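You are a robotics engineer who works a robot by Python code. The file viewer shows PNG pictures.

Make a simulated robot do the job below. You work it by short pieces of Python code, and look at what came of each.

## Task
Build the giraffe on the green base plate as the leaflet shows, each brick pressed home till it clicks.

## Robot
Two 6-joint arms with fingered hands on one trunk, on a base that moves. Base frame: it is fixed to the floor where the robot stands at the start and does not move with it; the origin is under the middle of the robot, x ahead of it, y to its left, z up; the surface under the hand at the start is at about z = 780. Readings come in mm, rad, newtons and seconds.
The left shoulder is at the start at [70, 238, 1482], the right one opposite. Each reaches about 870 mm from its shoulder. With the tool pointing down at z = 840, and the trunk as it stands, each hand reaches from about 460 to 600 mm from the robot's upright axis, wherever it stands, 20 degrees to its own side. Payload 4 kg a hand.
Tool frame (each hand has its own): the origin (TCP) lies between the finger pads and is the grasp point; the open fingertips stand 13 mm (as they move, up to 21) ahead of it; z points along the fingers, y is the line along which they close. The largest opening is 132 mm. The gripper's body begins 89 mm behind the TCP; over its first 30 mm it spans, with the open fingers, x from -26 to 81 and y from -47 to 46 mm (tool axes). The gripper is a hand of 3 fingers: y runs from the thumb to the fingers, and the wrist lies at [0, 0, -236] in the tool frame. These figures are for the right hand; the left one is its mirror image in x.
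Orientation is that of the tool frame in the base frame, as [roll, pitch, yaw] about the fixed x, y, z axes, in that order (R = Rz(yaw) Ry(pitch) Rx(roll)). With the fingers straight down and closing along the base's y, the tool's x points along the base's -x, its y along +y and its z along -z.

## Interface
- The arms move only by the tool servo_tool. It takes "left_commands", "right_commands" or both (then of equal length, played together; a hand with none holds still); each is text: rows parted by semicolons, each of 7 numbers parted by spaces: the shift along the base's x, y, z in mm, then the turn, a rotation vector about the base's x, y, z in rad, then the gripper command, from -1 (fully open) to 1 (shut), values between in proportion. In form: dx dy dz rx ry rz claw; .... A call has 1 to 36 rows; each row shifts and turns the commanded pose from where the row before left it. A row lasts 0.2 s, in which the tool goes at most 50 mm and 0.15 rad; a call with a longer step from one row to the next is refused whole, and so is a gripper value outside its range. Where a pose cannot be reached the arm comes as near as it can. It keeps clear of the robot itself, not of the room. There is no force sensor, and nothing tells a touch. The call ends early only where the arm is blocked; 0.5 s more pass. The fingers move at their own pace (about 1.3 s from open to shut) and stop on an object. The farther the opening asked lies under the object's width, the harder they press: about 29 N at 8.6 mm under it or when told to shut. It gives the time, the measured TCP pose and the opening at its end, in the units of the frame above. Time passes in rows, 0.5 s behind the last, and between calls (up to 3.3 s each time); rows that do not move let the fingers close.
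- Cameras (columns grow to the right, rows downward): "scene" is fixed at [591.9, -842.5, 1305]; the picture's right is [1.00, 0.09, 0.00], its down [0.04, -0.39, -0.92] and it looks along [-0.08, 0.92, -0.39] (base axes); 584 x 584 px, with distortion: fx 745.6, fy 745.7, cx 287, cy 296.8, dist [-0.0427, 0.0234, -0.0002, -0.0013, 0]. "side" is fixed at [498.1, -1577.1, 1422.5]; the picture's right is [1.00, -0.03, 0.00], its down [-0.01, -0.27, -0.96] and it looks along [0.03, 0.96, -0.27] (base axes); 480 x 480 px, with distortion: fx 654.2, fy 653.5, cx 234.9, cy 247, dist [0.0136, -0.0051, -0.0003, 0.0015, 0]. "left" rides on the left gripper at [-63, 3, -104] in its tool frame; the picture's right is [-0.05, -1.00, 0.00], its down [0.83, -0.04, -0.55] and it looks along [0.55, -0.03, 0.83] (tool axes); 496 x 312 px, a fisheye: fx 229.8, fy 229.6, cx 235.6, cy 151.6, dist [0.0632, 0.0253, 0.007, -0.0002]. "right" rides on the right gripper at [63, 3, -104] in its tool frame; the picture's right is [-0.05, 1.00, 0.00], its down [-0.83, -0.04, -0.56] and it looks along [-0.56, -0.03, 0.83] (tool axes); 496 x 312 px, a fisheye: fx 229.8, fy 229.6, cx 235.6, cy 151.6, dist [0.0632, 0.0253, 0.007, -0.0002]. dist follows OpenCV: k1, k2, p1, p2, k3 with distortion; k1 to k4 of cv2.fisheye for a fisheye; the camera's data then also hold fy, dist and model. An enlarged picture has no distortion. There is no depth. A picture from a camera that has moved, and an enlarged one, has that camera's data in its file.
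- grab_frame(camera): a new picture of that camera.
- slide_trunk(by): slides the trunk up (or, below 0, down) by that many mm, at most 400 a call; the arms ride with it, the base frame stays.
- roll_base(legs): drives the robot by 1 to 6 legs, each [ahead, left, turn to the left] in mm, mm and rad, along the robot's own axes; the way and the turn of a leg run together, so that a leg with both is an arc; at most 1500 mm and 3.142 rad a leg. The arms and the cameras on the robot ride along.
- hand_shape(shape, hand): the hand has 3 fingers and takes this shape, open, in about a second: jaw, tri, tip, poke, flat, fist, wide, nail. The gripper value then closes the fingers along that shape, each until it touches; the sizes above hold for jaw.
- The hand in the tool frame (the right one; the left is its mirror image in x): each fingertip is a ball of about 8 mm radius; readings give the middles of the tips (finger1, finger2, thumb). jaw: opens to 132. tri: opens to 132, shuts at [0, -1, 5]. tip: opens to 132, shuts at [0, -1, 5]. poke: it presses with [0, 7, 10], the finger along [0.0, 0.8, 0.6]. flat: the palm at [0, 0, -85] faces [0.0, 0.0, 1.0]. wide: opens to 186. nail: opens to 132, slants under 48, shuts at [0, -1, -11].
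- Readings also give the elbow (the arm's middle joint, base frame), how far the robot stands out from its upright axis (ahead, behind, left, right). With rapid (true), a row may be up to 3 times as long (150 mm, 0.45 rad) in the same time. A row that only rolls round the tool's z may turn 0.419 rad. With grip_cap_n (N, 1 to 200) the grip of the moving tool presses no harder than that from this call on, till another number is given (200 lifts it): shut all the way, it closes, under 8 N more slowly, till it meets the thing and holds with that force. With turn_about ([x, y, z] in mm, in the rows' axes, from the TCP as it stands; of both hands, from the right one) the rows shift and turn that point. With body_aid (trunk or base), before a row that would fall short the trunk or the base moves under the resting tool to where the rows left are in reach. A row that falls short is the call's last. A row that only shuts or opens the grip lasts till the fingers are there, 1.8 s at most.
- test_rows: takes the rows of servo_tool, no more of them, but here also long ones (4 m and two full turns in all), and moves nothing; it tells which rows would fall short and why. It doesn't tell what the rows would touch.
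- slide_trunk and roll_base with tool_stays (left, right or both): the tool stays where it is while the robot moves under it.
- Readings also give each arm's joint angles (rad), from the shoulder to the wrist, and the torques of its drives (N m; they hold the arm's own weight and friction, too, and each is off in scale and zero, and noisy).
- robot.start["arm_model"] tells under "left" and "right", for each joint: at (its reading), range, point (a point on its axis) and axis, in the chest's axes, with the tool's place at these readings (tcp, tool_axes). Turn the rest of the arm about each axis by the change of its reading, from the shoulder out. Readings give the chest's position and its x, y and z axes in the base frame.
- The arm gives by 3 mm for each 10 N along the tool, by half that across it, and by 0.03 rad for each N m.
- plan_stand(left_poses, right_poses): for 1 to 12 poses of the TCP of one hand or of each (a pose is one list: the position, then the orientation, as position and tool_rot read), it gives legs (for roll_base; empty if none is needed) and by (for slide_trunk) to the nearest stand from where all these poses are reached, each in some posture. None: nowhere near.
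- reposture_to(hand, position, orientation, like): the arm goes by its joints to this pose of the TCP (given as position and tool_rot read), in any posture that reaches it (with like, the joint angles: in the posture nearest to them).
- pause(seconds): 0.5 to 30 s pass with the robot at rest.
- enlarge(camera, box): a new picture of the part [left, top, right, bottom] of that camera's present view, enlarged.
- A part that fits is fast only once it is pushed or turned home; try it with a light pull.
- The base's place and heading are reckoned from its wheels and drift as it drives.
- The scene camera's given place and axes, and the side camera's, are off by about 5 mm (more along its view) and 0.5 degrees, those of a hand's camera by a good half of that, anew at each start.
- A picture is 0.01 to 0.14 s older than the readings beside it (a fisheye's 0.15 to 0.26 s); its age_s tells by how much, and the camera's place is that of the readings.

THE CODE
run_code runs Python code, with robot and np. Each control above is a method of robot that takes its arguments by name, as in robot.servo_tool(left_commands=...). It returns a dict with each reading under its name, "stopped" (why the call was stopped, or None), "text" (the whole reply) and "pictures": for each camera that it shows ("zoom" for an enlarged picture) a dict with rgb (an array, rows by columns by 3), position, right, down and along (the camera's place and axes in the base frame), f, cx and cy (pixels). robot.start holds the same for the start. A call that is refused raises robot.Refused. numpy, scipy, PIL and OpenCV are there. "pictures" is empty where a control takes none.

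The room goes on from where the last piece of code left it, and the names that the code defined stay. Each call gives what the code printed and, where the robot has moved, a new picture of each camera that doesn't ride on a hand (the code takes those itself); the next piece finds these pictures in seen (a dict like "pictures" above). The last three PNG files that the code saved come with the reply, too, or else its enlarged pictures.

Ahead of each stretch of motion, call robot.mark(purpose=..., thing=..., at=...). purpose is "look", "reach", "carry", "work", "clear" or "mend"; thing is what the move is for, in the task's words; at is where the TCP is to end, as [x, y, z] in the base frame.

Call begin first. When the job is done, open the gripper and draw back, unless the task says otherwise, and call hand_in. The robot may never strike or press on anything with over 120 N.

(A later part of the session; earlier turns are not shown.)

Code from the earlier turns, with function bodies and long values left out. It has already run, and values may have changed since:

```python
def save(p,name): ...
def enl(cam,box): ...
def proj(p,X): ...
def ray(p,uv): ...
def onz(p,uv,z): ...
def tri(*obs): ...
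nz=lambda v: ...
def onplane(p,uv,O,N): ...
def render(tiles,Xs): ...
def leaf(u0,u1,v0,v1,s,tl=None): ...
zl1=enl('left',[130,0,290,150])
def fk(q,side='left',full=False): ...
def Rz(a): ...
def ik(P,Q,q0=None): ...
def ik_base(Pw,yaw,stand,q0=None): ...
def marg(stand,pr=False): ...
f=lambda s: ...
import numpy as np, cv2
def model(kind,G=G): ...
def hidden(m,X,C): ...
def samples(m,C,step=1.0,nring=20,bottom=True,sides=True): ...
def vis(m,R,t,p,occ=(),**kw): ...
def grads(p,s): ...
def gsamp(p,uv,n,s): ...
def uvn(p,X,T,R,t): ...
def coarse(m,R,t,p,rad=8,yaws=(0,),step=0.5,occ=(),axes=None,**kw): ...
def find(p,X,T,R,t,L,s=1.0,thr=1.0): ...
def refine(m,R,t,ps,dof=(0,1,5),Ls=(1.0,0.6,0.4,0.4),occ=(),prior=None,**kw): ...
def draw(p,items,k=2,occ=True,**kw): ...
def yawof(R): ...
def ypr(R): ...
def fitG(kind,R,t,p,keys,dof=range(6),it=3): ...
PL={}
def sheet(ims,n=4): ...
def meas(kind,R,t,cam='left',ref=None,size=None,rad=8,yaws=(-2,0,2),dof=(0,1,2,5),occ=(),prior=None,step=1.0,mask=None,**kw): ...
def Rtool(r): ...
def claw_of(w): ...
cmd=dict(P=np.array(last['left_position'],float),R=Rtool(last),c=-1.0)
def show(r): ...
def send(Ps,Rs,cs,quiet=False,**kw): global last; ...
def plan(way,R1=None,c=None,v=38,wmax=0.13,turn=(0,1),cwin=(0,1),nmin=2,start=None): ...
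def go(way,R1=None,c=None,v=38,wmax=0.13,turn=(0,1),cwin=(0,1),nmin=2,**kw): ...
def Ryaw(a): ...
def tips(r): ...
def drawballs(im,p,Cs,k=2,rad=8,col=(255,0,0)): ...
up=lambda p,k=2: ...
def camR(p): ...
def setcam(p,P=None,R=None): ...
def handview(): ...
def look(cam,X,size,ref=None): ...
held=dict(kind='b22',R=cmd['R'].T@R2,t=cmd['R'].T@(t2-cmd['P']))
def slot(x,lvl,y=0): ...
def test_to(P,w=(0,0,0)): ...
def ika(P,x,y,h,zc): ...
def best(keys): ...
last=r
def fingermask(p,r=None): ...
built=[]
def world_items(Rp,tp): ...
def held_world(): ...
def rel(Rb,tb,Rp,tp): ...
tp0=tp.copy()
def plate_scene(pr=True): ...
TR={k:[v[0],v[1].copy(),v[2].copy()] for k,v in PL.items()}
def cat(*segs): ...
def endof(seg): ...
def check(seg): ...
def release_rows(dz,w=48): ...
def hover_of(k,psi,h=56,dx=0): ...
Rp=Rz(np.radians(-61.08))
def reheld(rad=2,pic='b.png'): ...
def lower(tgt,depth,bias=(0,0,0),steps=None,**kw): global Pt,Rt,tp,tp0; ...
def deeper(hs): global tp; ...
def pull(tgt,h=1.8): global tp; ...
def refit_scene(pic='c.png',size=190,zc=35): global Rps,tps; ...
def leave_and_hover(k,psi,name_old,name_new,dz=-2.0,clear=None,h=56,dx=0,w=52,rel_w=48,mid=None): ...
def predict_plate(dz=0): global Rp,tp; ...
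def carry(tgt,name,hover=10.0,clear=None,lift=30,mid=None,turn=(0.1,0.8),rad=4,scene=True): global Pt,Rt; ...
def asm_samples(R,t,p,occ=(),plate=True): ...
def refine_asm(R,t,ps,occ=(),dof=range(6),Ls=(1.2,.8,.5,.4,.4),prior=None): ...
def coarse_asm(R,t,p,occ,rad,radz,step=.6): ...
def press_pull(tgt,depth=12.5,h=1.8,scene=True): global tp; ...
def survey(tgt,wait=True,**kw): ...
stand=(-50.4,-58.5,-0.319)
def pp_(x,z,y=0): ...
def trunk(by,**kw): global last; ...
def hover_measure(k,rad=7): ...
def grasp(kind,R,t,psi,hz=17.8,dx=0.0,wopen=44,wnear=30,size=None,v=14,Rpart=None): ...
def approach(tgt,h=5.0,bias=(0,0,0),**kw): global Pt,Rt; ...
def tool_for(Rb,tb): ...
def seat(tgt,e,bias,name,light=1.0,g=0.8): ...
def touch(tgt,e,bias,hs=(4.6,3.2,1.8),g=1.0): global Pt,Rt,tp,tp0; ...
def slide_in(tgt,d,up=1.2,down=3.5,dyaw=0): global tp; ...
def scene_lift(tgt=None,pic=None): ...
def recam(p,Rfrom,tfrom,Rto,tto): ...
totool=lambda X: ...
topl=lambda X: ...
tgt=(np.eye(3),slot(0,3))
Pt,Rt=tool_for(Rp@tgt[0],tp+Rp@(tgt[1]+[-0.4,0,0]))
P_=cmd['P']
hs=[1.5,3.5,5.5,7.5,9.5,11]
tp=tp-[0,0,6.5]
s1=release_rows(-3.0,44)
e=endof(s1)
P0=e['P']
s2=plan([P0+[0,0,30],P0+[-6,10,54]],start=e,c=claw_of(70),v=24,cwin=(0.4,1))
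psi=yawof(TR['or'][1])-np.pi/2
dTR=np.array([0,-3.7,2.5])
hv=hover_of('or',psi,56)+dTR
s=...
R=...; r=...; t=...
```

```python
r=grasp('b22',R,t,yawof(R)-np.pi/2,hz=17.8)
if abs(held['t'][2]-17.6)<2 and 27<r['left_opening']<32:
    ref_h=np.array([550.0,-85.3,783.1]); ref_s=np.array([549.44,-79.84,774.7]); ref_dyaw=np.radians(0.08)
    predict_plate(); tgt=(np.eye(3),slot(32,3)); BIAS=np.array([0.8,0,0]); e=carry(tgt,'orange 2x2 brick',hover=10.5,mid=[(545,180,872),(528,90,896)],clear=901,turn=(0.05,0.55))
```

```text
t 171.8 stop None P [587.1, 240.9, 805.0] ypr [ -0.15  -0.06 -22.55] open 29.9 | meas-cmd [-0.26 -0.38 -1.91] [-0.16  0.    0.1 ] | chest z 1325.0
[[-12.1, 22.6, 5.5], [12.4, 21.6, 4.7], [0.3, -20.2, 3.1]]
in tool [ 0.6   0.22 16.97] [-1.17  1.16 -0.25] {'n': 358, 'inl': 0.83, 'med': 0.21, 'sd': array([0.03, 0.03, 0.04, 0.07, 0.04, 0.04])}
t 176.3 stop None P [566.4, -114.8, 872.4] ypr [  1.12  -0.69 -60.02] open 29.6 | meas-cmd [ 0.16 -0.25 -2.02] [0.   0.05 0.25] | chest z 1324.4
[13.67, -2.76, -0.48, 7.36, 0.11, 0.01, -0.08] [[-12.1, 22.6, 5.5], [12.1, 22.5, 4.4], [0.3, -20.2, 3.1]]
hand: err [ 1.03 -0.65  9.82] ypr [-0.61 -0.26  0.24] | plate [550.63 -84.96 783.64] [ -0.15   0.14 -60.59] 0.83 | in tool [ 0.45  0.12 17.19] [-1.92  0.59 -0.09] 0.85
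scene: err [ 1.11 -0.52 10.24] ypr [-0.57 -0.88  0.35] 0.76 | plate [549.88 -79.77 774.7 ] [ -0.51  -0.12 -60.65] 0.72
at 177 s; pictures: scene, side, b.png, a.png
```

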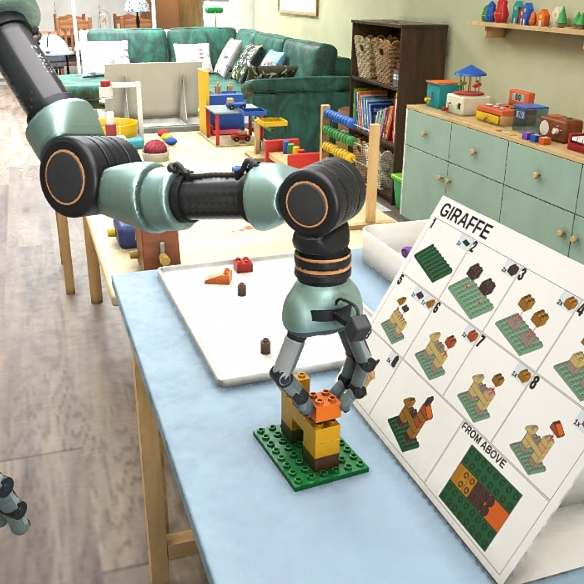

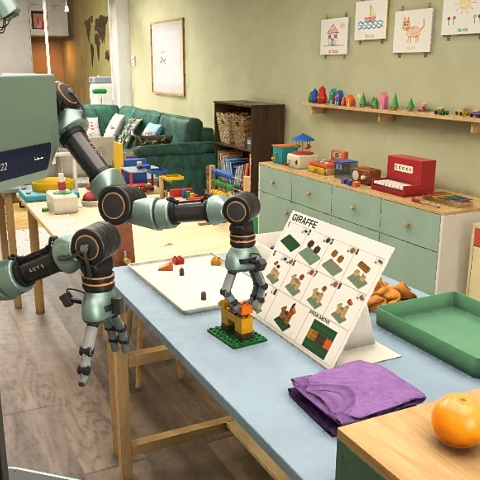

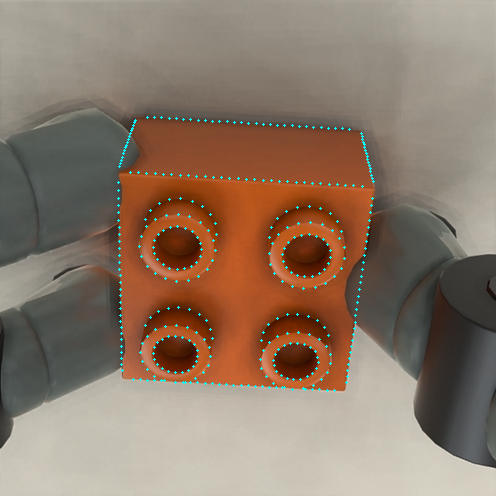

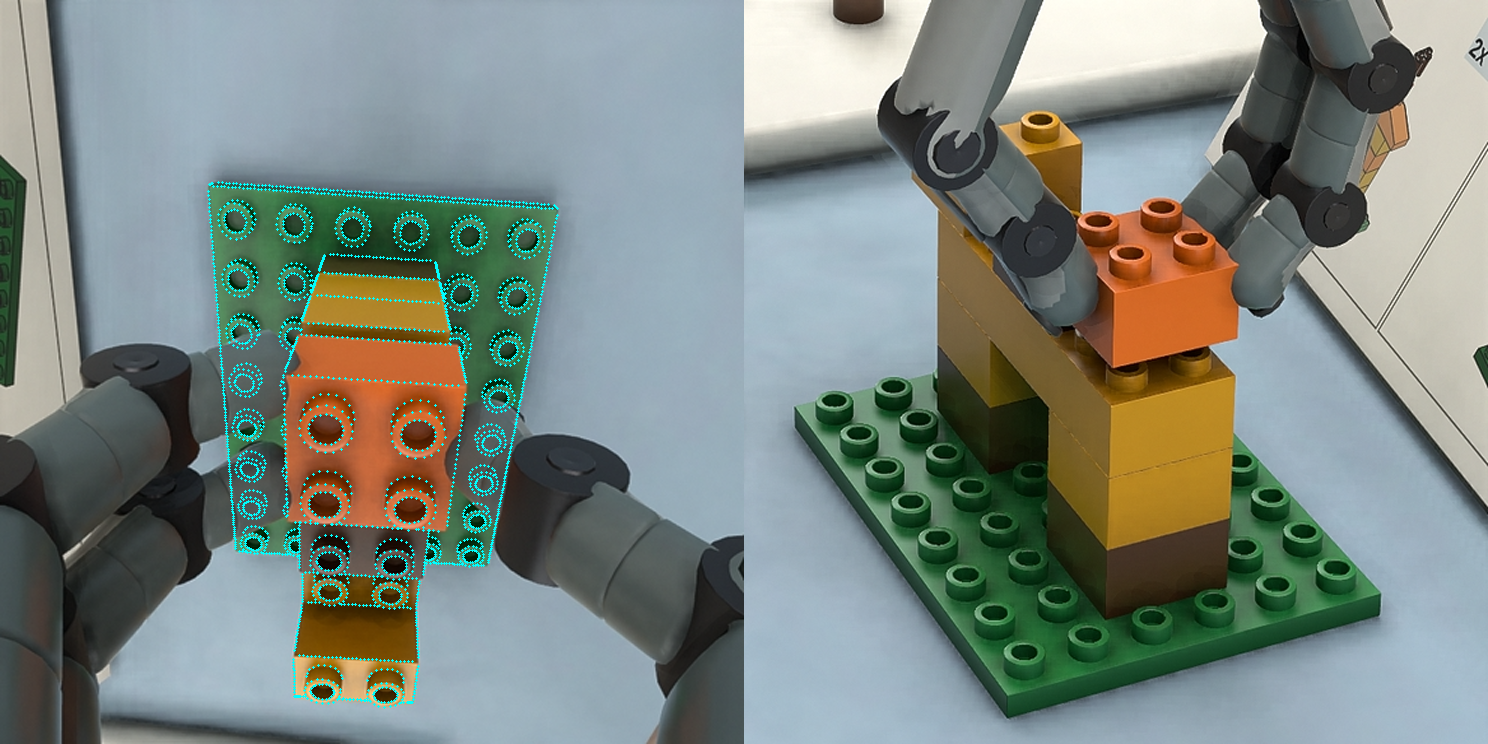

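```python
robot.mark(purpose='work',thing='press orange 2x2 brick home',at=list(Pt))
e=approach(tgt,4.8,(0.7,-0.05,-0.3),pic=False)
if abs(e[0][1])<1.3 and e[0][2]<5.6: e=touch(tgt,e,(-0.4,0,-0.35),hs=(4.6,4.2,2.8,1.2))
```

```text
t 177.7 stop None P [566.1, -113.3, 868.1] ypr [  1.52   0.23 -60.6 ] open 29.6 | meas-cmd [-0.41  0.94 -0.99] [ 0.08  0.33 -0.18] | chest z 1324.4
hand: err [ 0.08 -0.    5.03] ypr [ 0.04  1.18 -0.14] | plate [550.95 -85.71 783.04] [  0.07  -0.12 -60.23] 0.84 | in tool [ 0.56  0.03 17.1 ] [-1.66  1.06  0.02] 0.81
scene: err [0.17 0.15 5.43] ypr [ 0.09  0.59 -0.03] 0.77 | plate [549.87 -79.77 774.7 ] [ -0.51  -0.12 -60.64] 0.73
t 179.1 stop None P [566.2, -112.8, 865.0] ypr [  1.52   0.23 -60.54] open 29.6 | meas-cmd [-0.07  1.02  0.1 ] [ 0.08  0.33 -0.12] | chest z 1324.5
[12.99, -2.27, -0.51, 5.63, 0.01, 0.08, -0.03]
hand: err [-0.24 -0.02  2.99] ypr [0.1  1.14 0.  ] | plate [550.69 -85.54 781.27] [  0.03  -0.02 -60.2 ] 0.85 | in tool [ 0.54 -0.04 16.78] [-1.65  1.13  0.18] 0.84
scene: err [-0.16  0.11  3.35] ypr [0.15 0.51 0.09] 0.76 | plate [550.05 -79.67 774.7 ] [ -0.51  -0.12 -60.57] 0.75
give [ 0.25 -0.17  1.77]
at 180 s; pictures: scene, side, a.png
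```

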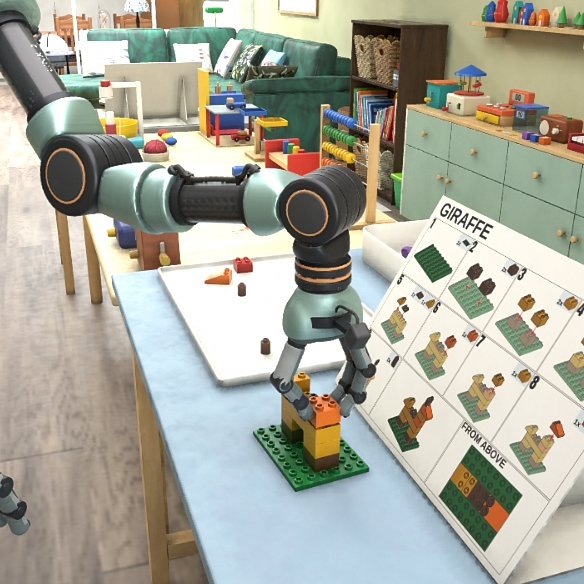

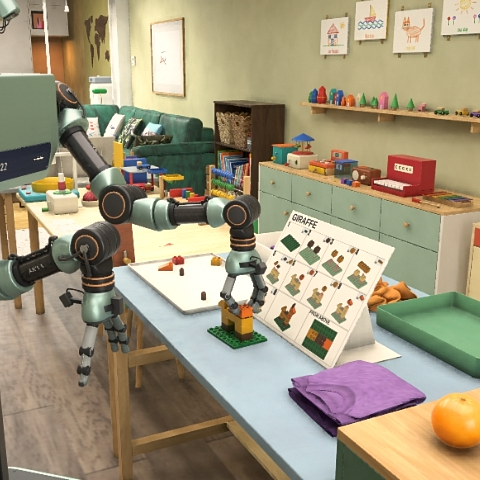

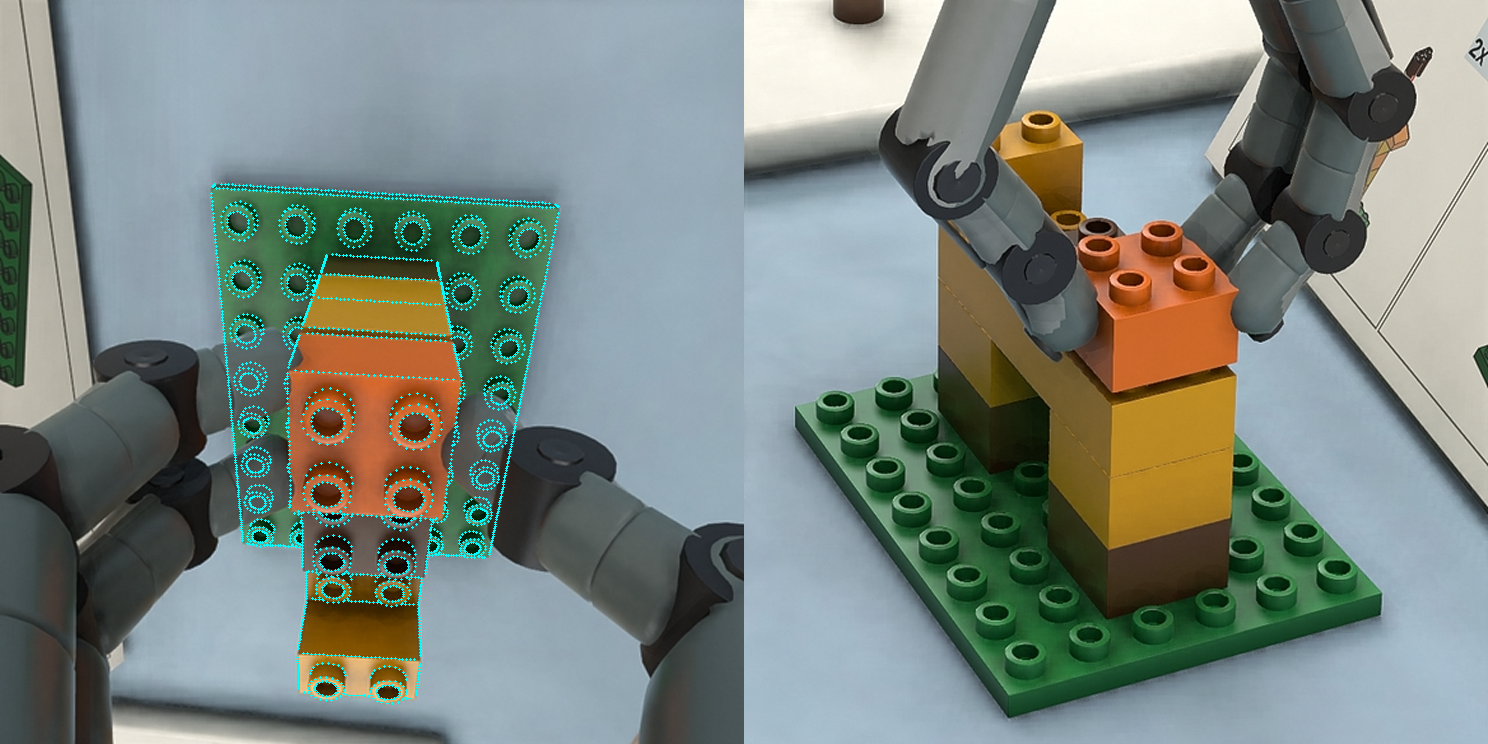

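```python
e=press_pull(tgt,depth=12,h=1.9,scene=False); scene_lift(tgt,'b.png')
```

```text
t 182.2 stop None P [567.2, -114.4, 863.3] ypr [  1.58   0.17 -60.42] open 29.6 | meas-cmd [ 0.93 -0.58 -2.3 ] [ 0.06  0.26 -0.  ] | chest z 1324.9
[13.87, -3.95, -0.51, 7.6, 0.04, 0.0, -0.07]
hand: err [-0.26 -0.02 -0.37] ypr [-0.09  0.8  -0.04] | plate [550.66 -86.37 784.93] [ -0.69  -0.5  -60.53] 0.85 | in tool [ 0.39  0.13 16.94] [-2.54  0.31 -0.17] 0.83
plate lifted by 1.8898579714364132
scene: plate moved [0.16 0.   0.65] ypr [-0.57 -0.34 -0.28] {'inl': 0.72} | left end up 0.27 right end up 1.03
at 183 s; pictures: scene, side, a.png, b.png
```

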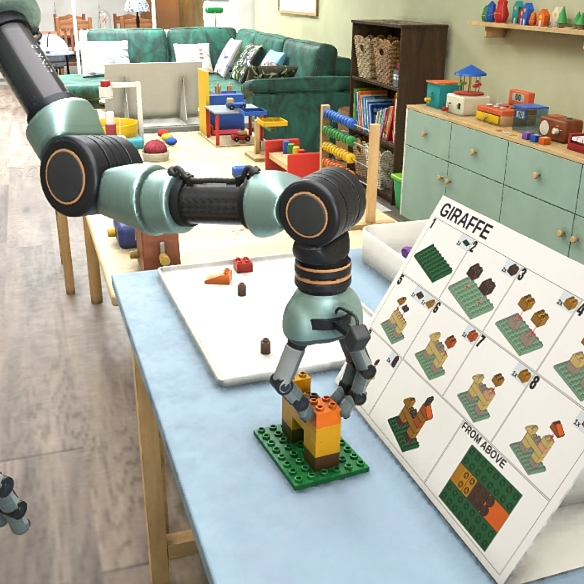

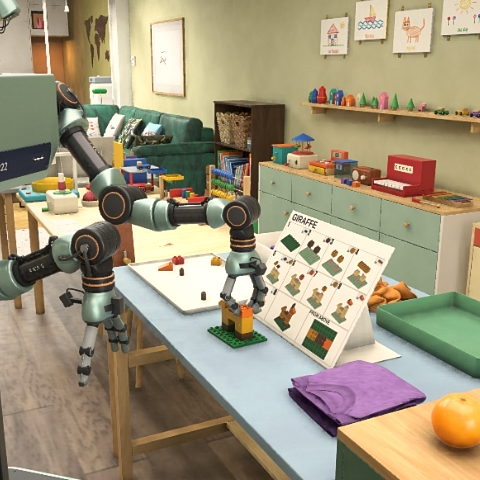

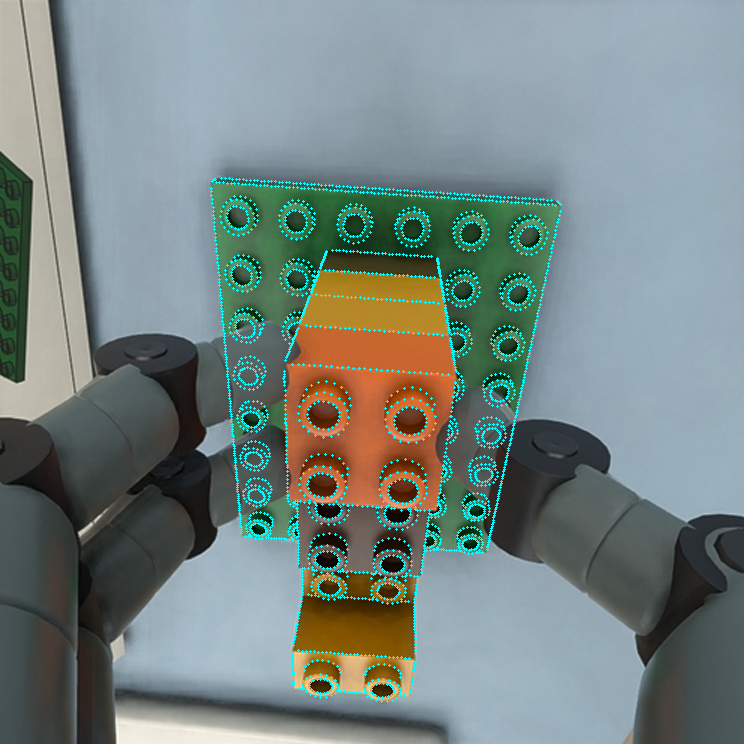

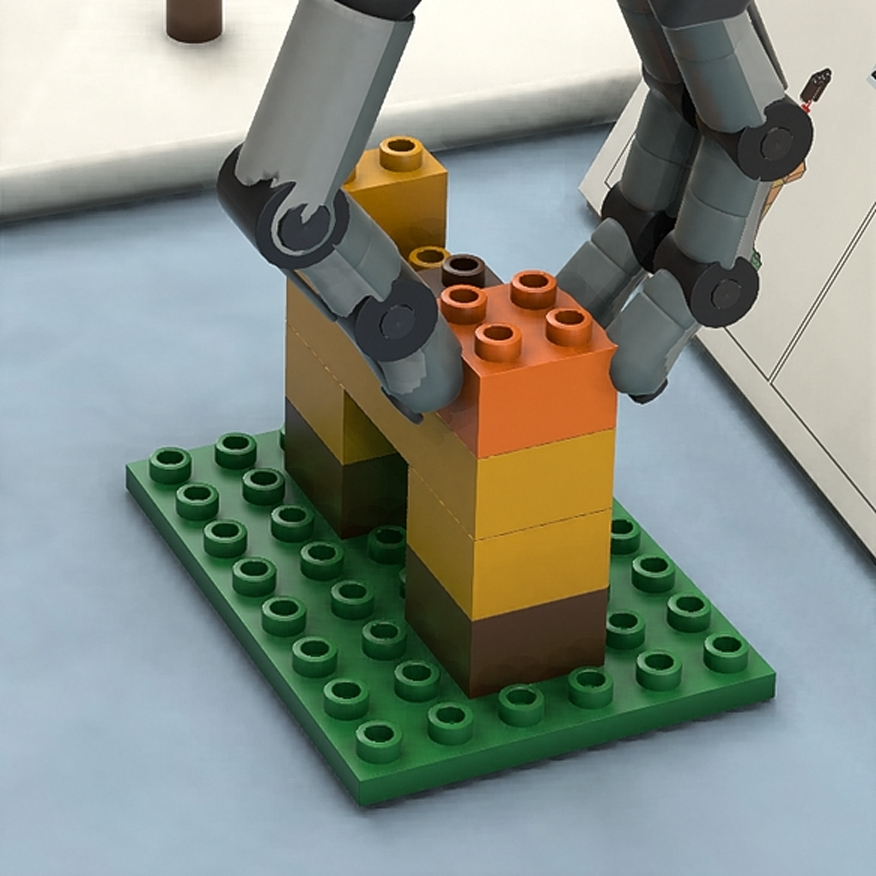

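```python
built.append(('b22',np.eye(3),slot(32,3)))
kind,R,t,p=PL['yC']
uu,vv=np.meshgrid(np.arange(-60,60,.15),np.arange(60,-60,-.15))
im=render([p,zl1],t+uu[...,None]*R[:,0]+vv[...,None]*R[:,1]+[0,0,9]).copy()
f=lambda x,y:(int((x+60)/.15),int((60-y)/.15))
for c,col in [([(30,12),(30,-12),(-30,0)],(255,0,0)),([(30,0),(-30,12),(-30,-12)],(0,0,255))]:
    for x,y in c: cv2.circle(im,f(x,y),int(8/.15),col,1)
save(im,'a.png'); print(ypr(R))
```

```text
[ 0.    0.   77.27]
at 183 s; pictures: a.png
```

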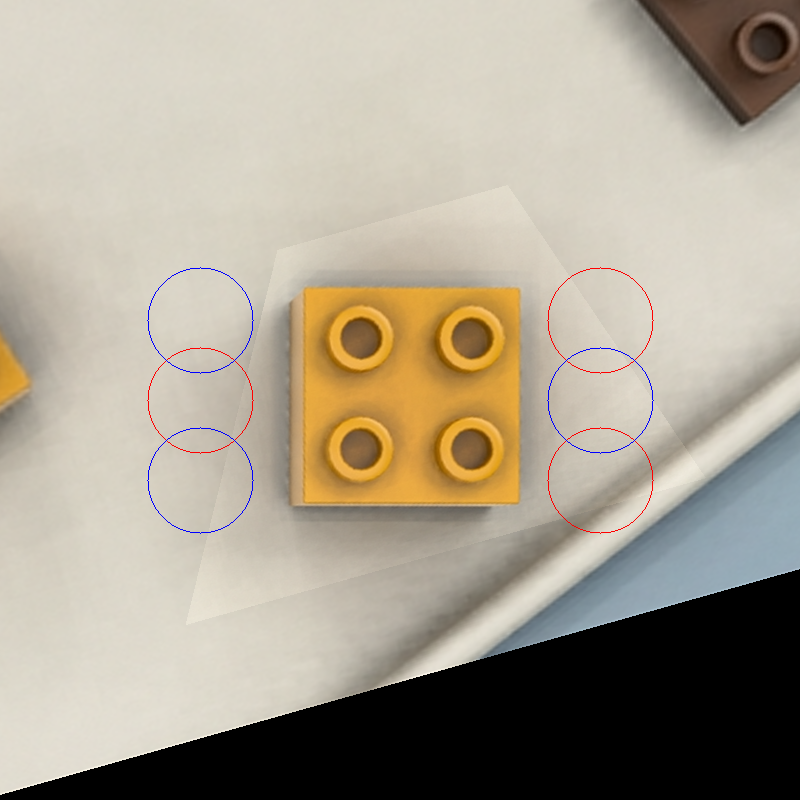

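```python
def leave_and_hover(k,psi,name_old,name_new,dz=-2.0,clear=None,h=56,dx=0,w=52,rel_w=48,mid=None,turn=(0.15,0.92)):
    hv=hover_of(k,psi,h,dx)+dTR
    s1=release_rows(dz,rel_w); e=endof(s1); P0=e['P']
    top=max([tp0[2]+t[2]+25 for _,_,t in built]); zc=max(top+16+14,P0[2]+34,862) if clear is None else clear
    way=[np.r_[P0[:2]+[0,2],P0[2]+0.8*(zc-P0[2])],np.r_[P0[:2]+[-28,70],zc]]+[np.array(m_,float) for m_ in mid]+[hv]
    s2=plan(way,Ryaw(psi),claw_of(w),turn=turn,start=e,v=42,wmax=0.145)
    print([int(ika(p,*stand,last['chest position'][2])[0]) for p in s2[0]])
    if not check(s2): return None
    robot.mark(purpose='clear',thing=name_old,at=list(P0)); send(*s1)
    robot.mark(purpose='reach',thing=name_new,at=list(hv-[0,0,h-19])); r=send(*s2); print(r['left_joint angles'])
    return hover_measure(k)
dTR=np.array([-0.5,-3,2.5]); psi=yawof(TR['yC'][1])+np.pi/2
out=leave_and_hover('yC',psi,'orange 2x2 brick','third yellow 2x2 brick',dz=-1.6,w=48,mid=[(515,60,895),(510,300,868),(504,450,856)])
if out: R,t=out; refit_scene(zc=45,size=210); save(up(handview()),'b.png')
```

```text
[16, 14, 14, 16, 21, 30, 24, 16, 11, 9, 11, 17, 27, 40, 57, 60, 51, 43, 37, 32, 28, 25, 24, 24, 25, 26, 28, 30, 32]
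t 183.9 stop None P [566.6, -112.6, 862.4] ypr [  1.58   0.06 -60.42] open 46.9 | meas-cmd [ 0.33  1.22 -1.6 ] [-0.04  0.2  -0.  ] | chest z 1325.0
t 191.0 stop None P [502.2, 501.6, 842.7] ypr [  0.09   0.   167.17] open 47.8 | meas-cmd [-0.57 -0.23 -2.8 ] [-0.09  0.02  0.08] | chest z 1323.3
[0.066, 1.063, 0.0, 0.918, 1.117, -1.325, -2.054]
yC [501.63 502.45 789.1 ] [-1.64 -2.39  2.1 ] [ 0.    0.   76.98] {'n': 366, 'inl': 0.66, 'med': 0.34, 'sd': array([0.03, 0.01, 0.07, 0.04])}
scene plate [550.18 -79.66 774.7 ] [ -0.51  -0.12 -60.83] 0.89
    b22 [-32.     0.     6.25] dx,dz [-0.01  0.49] 0.94
    b22 [32.    0.    6.25] dx,dz [0.04 0.41] 0.91
    b22 [-32.     0.    25.45] dx,dz [-0.04  0.46] 0.94
    b22 [32.    0.   25.45] dx,dz [0.05 0.3 ] 0.84
    b26 [ 0.    0.   44.65] dx,dz [0.1  0.16] 0.75
    s22 [-48.     0.    63.85] dx,dz [-0.05  0.44] 0.88
    p22 [ 0.    0.   63.85] dx,dz [0.14 0.37] 0.82
    b22 [32.    0.   63.85] dx,dz [0.16 0.19] 0.91
at 192 s; pictures: scene, side, a.png, c.png, b.png
```

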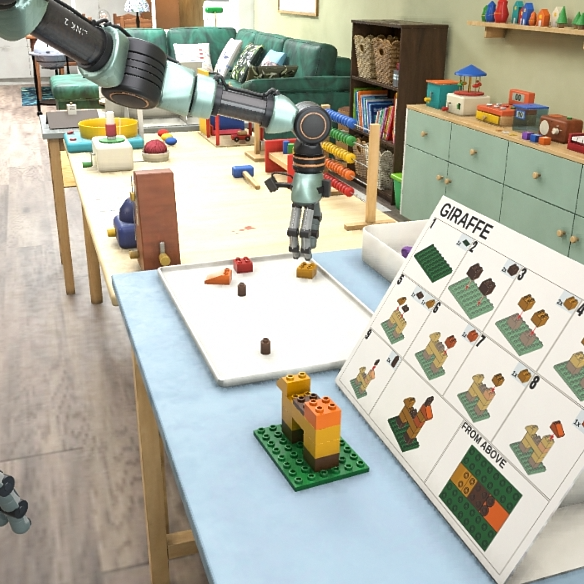

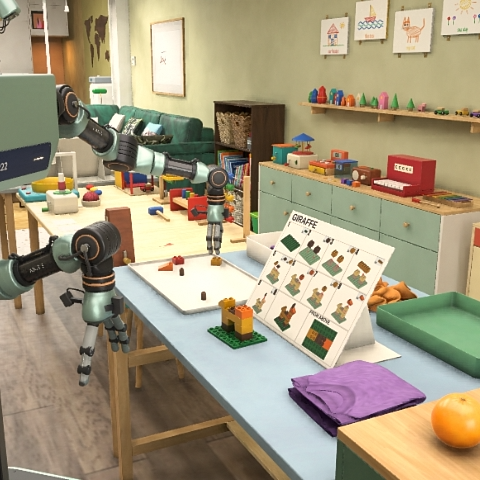

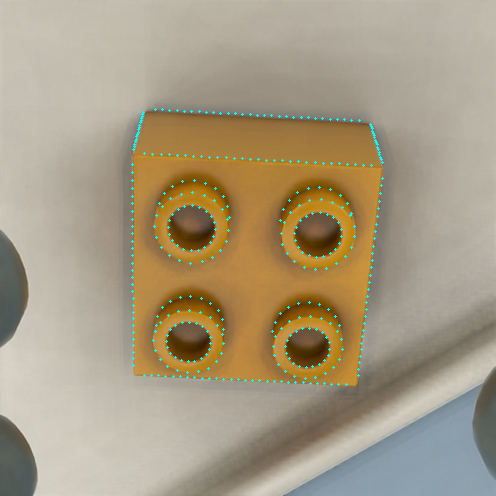

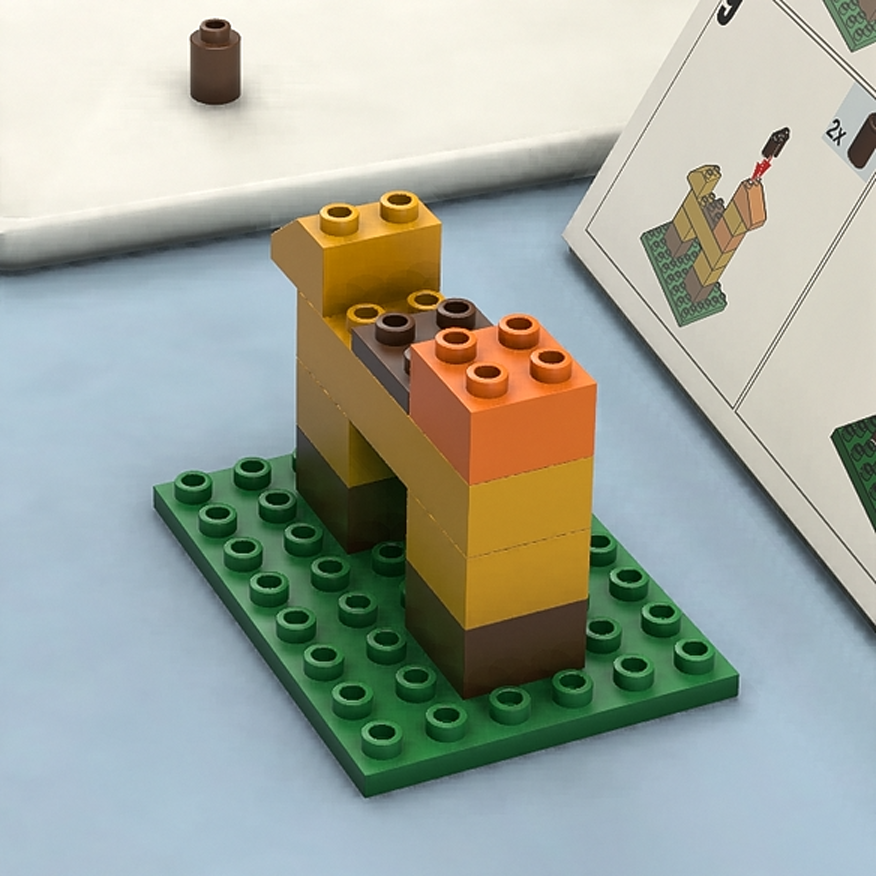

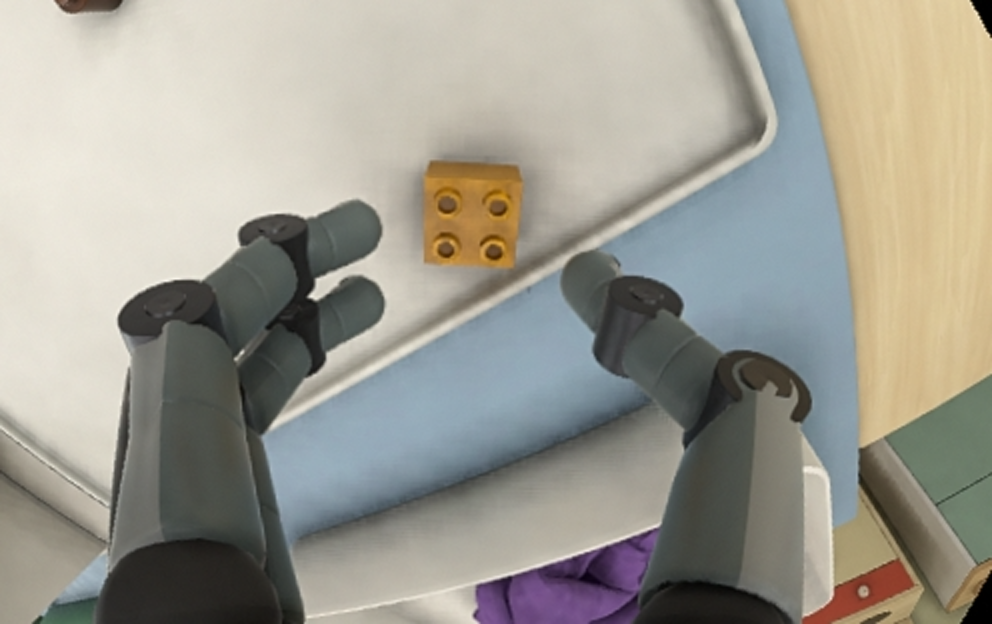

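```python
def carry(tgt,name,hover=9.0,clear=None,lift=28,mid=None,turn=(0.1,0.8),rad=4,scene=True,**kw):
    global Pt,Rt
    Pt,Rt=tool_for(Rp@tgt[0],tp+Rp@(tgt[1]+BIAS)); P0=cmd['P']
    top=max([tp[2]+t[2]+25 for _,_,t in built]); zc=max(top+held['t'][2]+14,Pt[2]+30,858) if clear is None else clear
    d=np.array(mid[-1][:2])-Pt[:2]; u=d/np.linalg.norm(d); d0=P0[:2]-Pt[:2]; u0=d0/np.linalg.norm(d0)
    way=[np.r_[P0[:2]-3*u0,P0[2]+lift]]+[np.array(m_,float) for m_ in mid]+[np.r_[Pt[:2]+85*u,zc],np.r_[Pt[:2]+10*u,max(Pt[2]+hover+14,zc-6)],Pt+[0,0,hover]]
    s=plan(way,Rt,turn=turn,v=kw.pop('v',42),wmax=0.145)
    print([int(ika(p,*stand,last['chest position'][2])[0]) for p in s[0]])
    if not check(s): return None
    robot.mark(purpose='carry',thing=name,at=list(Pt)); r=send(*s); print(r['left_joint torques'],r['left_fingertips'])
    return survey(tgt,rad=rad,scene=scene)
r=grasp('b22',R,t,yawof(R)+np.pi/2,hz=18.2,wopen=42)
if abs(held['t'][2]-17.6)<2 and 27<r['left_opening']<32:
    predict_plate(); tgt=(np.eye(3),slot(32,4)); BIAS=np.array([-0.25,0,0]); e=carry(tgt,'third yellow 2x2 brick',mid=[(505,430,852),(515,250,876),(524,70,900)],clear=908,turn=(0.08,0.78))
```

```text
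t 193.9 stop None P [501.8, 501.3, 805.9] ypr [  0.09   0.   167.17] open 29.5 | meas-cmd [ 0.41 -0.58 -1.4 ] [-0.09  0.02  0.19] | chest z 1323.3
[[-11.8, 21.9, 4.4], [12.7, 22.2, 4.8], [-0.4, -20.1, 2.7]]
in tool [-1.23  0.2  17.82] [-0.92  0.89 -0.16] {'n': 342, 'inl': 0.89, 'med': 0.24, 'sd': array([0.03, 0.03, 0.04, 0.07, 0.04, 0.05])}
[25, 30, 34, 32, 29, 27, 26, 26, 26, 29, 32, 37, 43, 50, 58, 60, 44, 30, 20, 12, 8, 7, 9, 13, 19, 27, 35, 26, 20, 15, 14, 13]
t 201.4 stop None P [564.4, -111.8, 892.3] ypr [  1.01  -0.57 -60.42] open 28.8 | meas-cmd [-0.75  0.06 -0.66] [-0.07 -0.14  0.08] | chest z 1324.0
[14.49, -2.92, -0.43, 6.71, 0.1, 0.06, -0.07] [[-12.3, 22.2, 5.5], [12.1, 21.7, 5.5], [0.3, -21.0, 3.9]]
hand: err [-0.23 -0.19  9.99] ypr [-0.46  0.03  0.  ] | plate [549.93 -85.04 781.79] [ -0.34   0.23 -60.61] 0.82 | in tool [-1.17 -0.02 18.28] [-1.72  0.71 -0.11] 0.85
scene: err [-0.15 -0.05 10.58] ypr [-0.55 -0.64  0.21] 0.81 | plate [550.2  -79.45 774.7 ] [ -0.51  -0.12 -60.82] 0.75
at 202 s; pictures: scene, side, b.png, a.png
```

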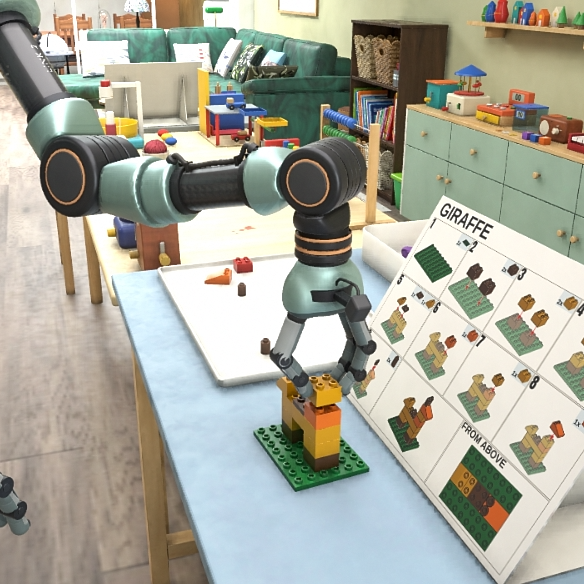

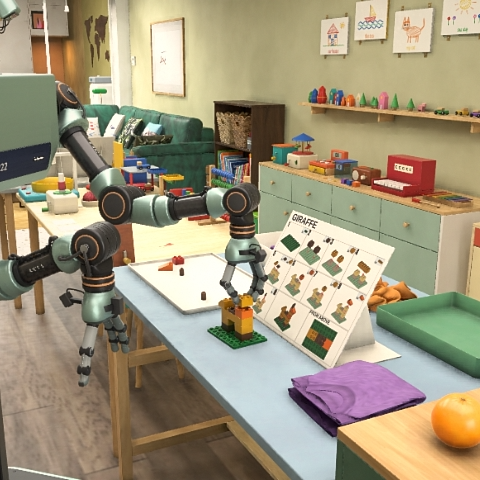

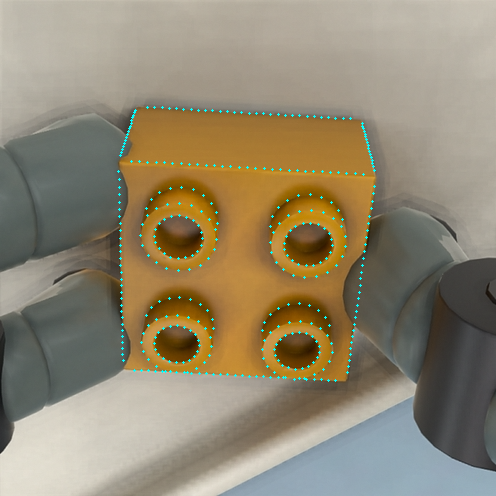

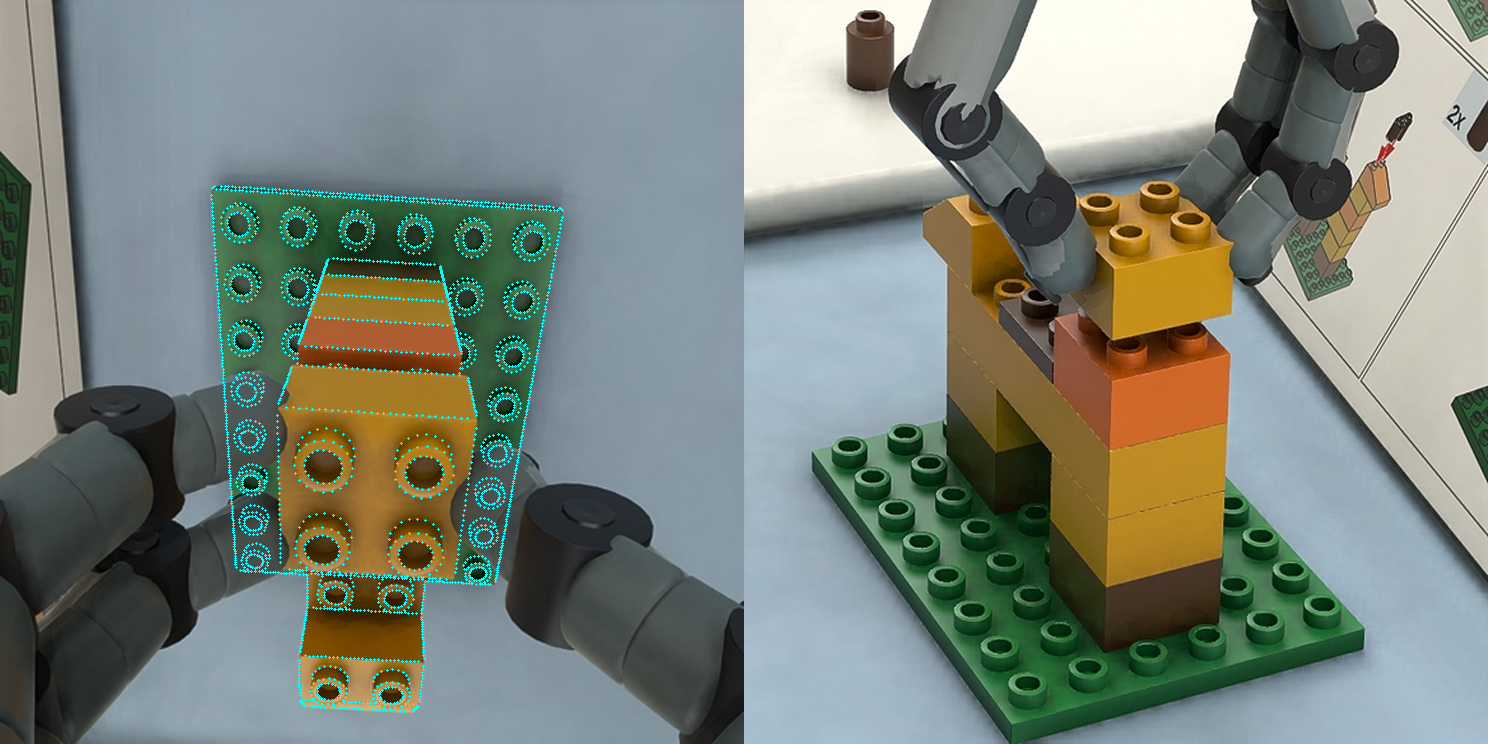

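```python
robot.mark(purpose='work',thing='press third yellow 2x2 brick home',at=list(Pt))
B_=np.array([-0.28,-0.02,-0.4])
lower(tgt,-1,bias=B_,steps=[7.8,5.4,3.4,1.4]); tp=tp0-[0,0,1.5]; e=survey(tgt); print('give',tp0-tp)
```

```text
t 203.0 stop None P [565.4, -112.0, 886.3] ypr [  1.35  -0.23 -60.48] open 28.8 | meas-cmd [ 0.27 -0.08  2.33] [-0.19 -0.08 -0.07] | chest z 1324.4
[11.98, -2.42, -0.36, 4.87, 0.17, 0.11, 0.01] [[-12.3, 22.2, 5.5], [12.1, 21.7, 5.5], [0.3, -21.0, 3.9]]
hand: err [-0.12  0.04  2.8 ] ypr [-0.23  0.65 -0.04] | plate [549.89 -84.68 780.41] [ -0.16   0.3  -60.53] 0.86 | in tool [-1.11 -0.03 17.88] [-1.77  0.96 -0.18] 0.85
scene: err [-0.04  0.17  3.23] ypr [-0.27  0.05  0.08] 0.8 | plate [550.02 -79.8  774.7 ] [ -0.51  -0.12 -60.85] 0.76
give [ 0.04 -0.36  1.37]
at 203 s; pictures: scene, side, a.png
```

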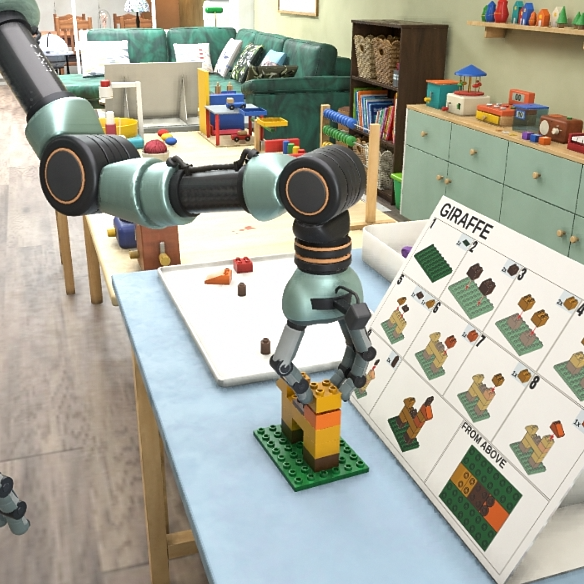

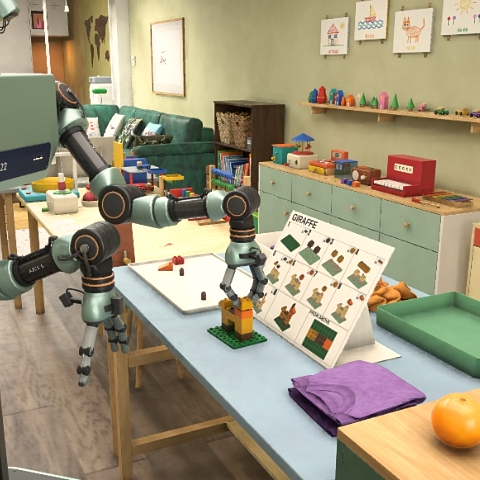

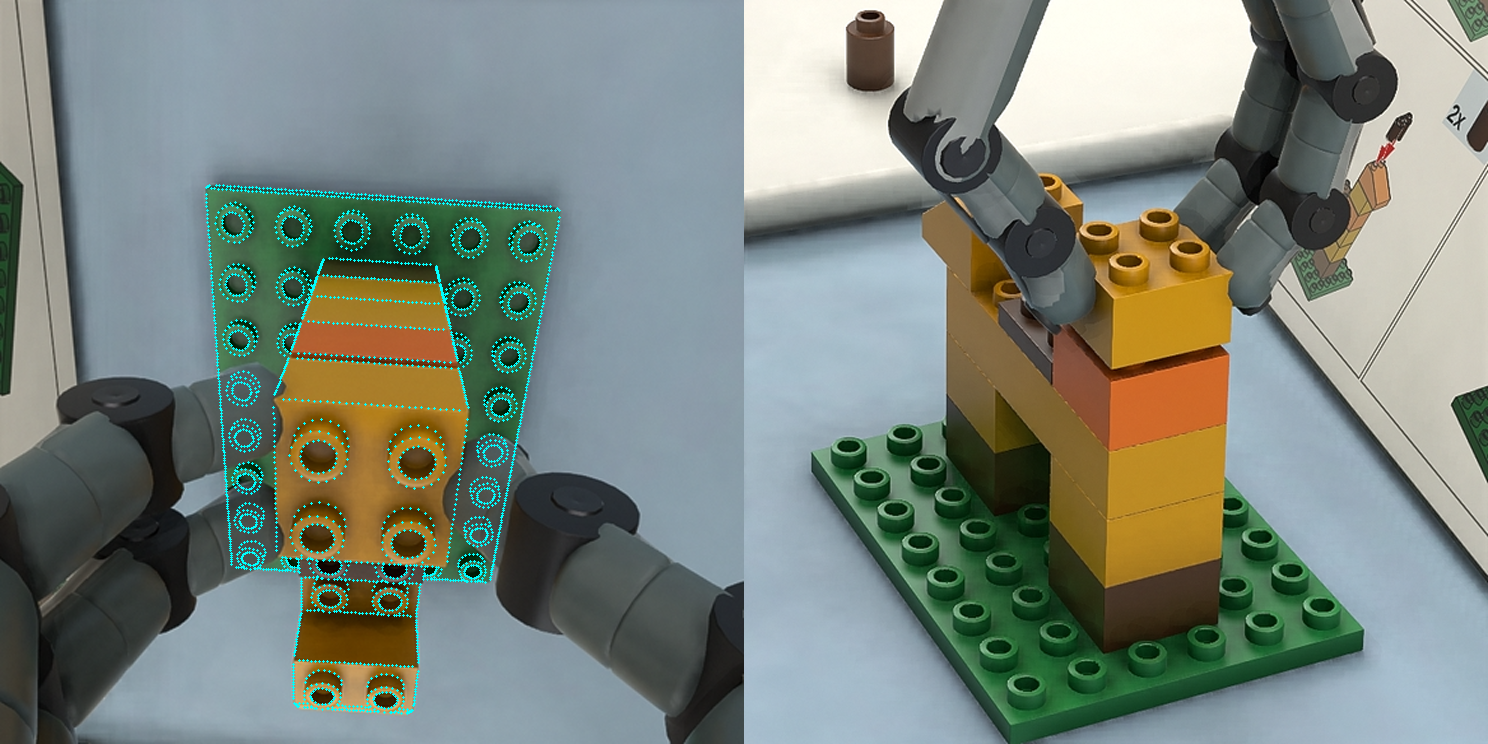

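```python
e=press_pull(tgt,depth=11.5,h=2.8,scene=False); scene_lift(tgt,'b.png')
```

```text
t 206.0 stop None P [566.0, -111.7, 884.7] ypr [  1.18  -0.06 -60.48] open 28.4 | meas-cmd [ 0.87  0.22 -0.67] [-0.13  0.16 -0.07] | chest z 1324.4
[13.91, -3.71, -0.61, 7.57, 0.05, -0.01, -0.04]
hand: err [-0.2   0.02 -0.38] ypr [-0.04  0.8  -0.07] | plate [550.35 -86.11 784.19] [ -0.45  -0.54 -60.53] 0.87 | in tool [-1.27  0.07 18.23] [-1.87  0.28 -0.2 ] 0.85
plate lifted by 2.408527208547639
scene: plate moved [0.42 0.   0.38] ypr [-0.48 -0.69  0.11] {'inl': 0.7} | left end up -0.40 right end up 1.15
at 207 s; pictures: scene, side, a.png, b.png
```

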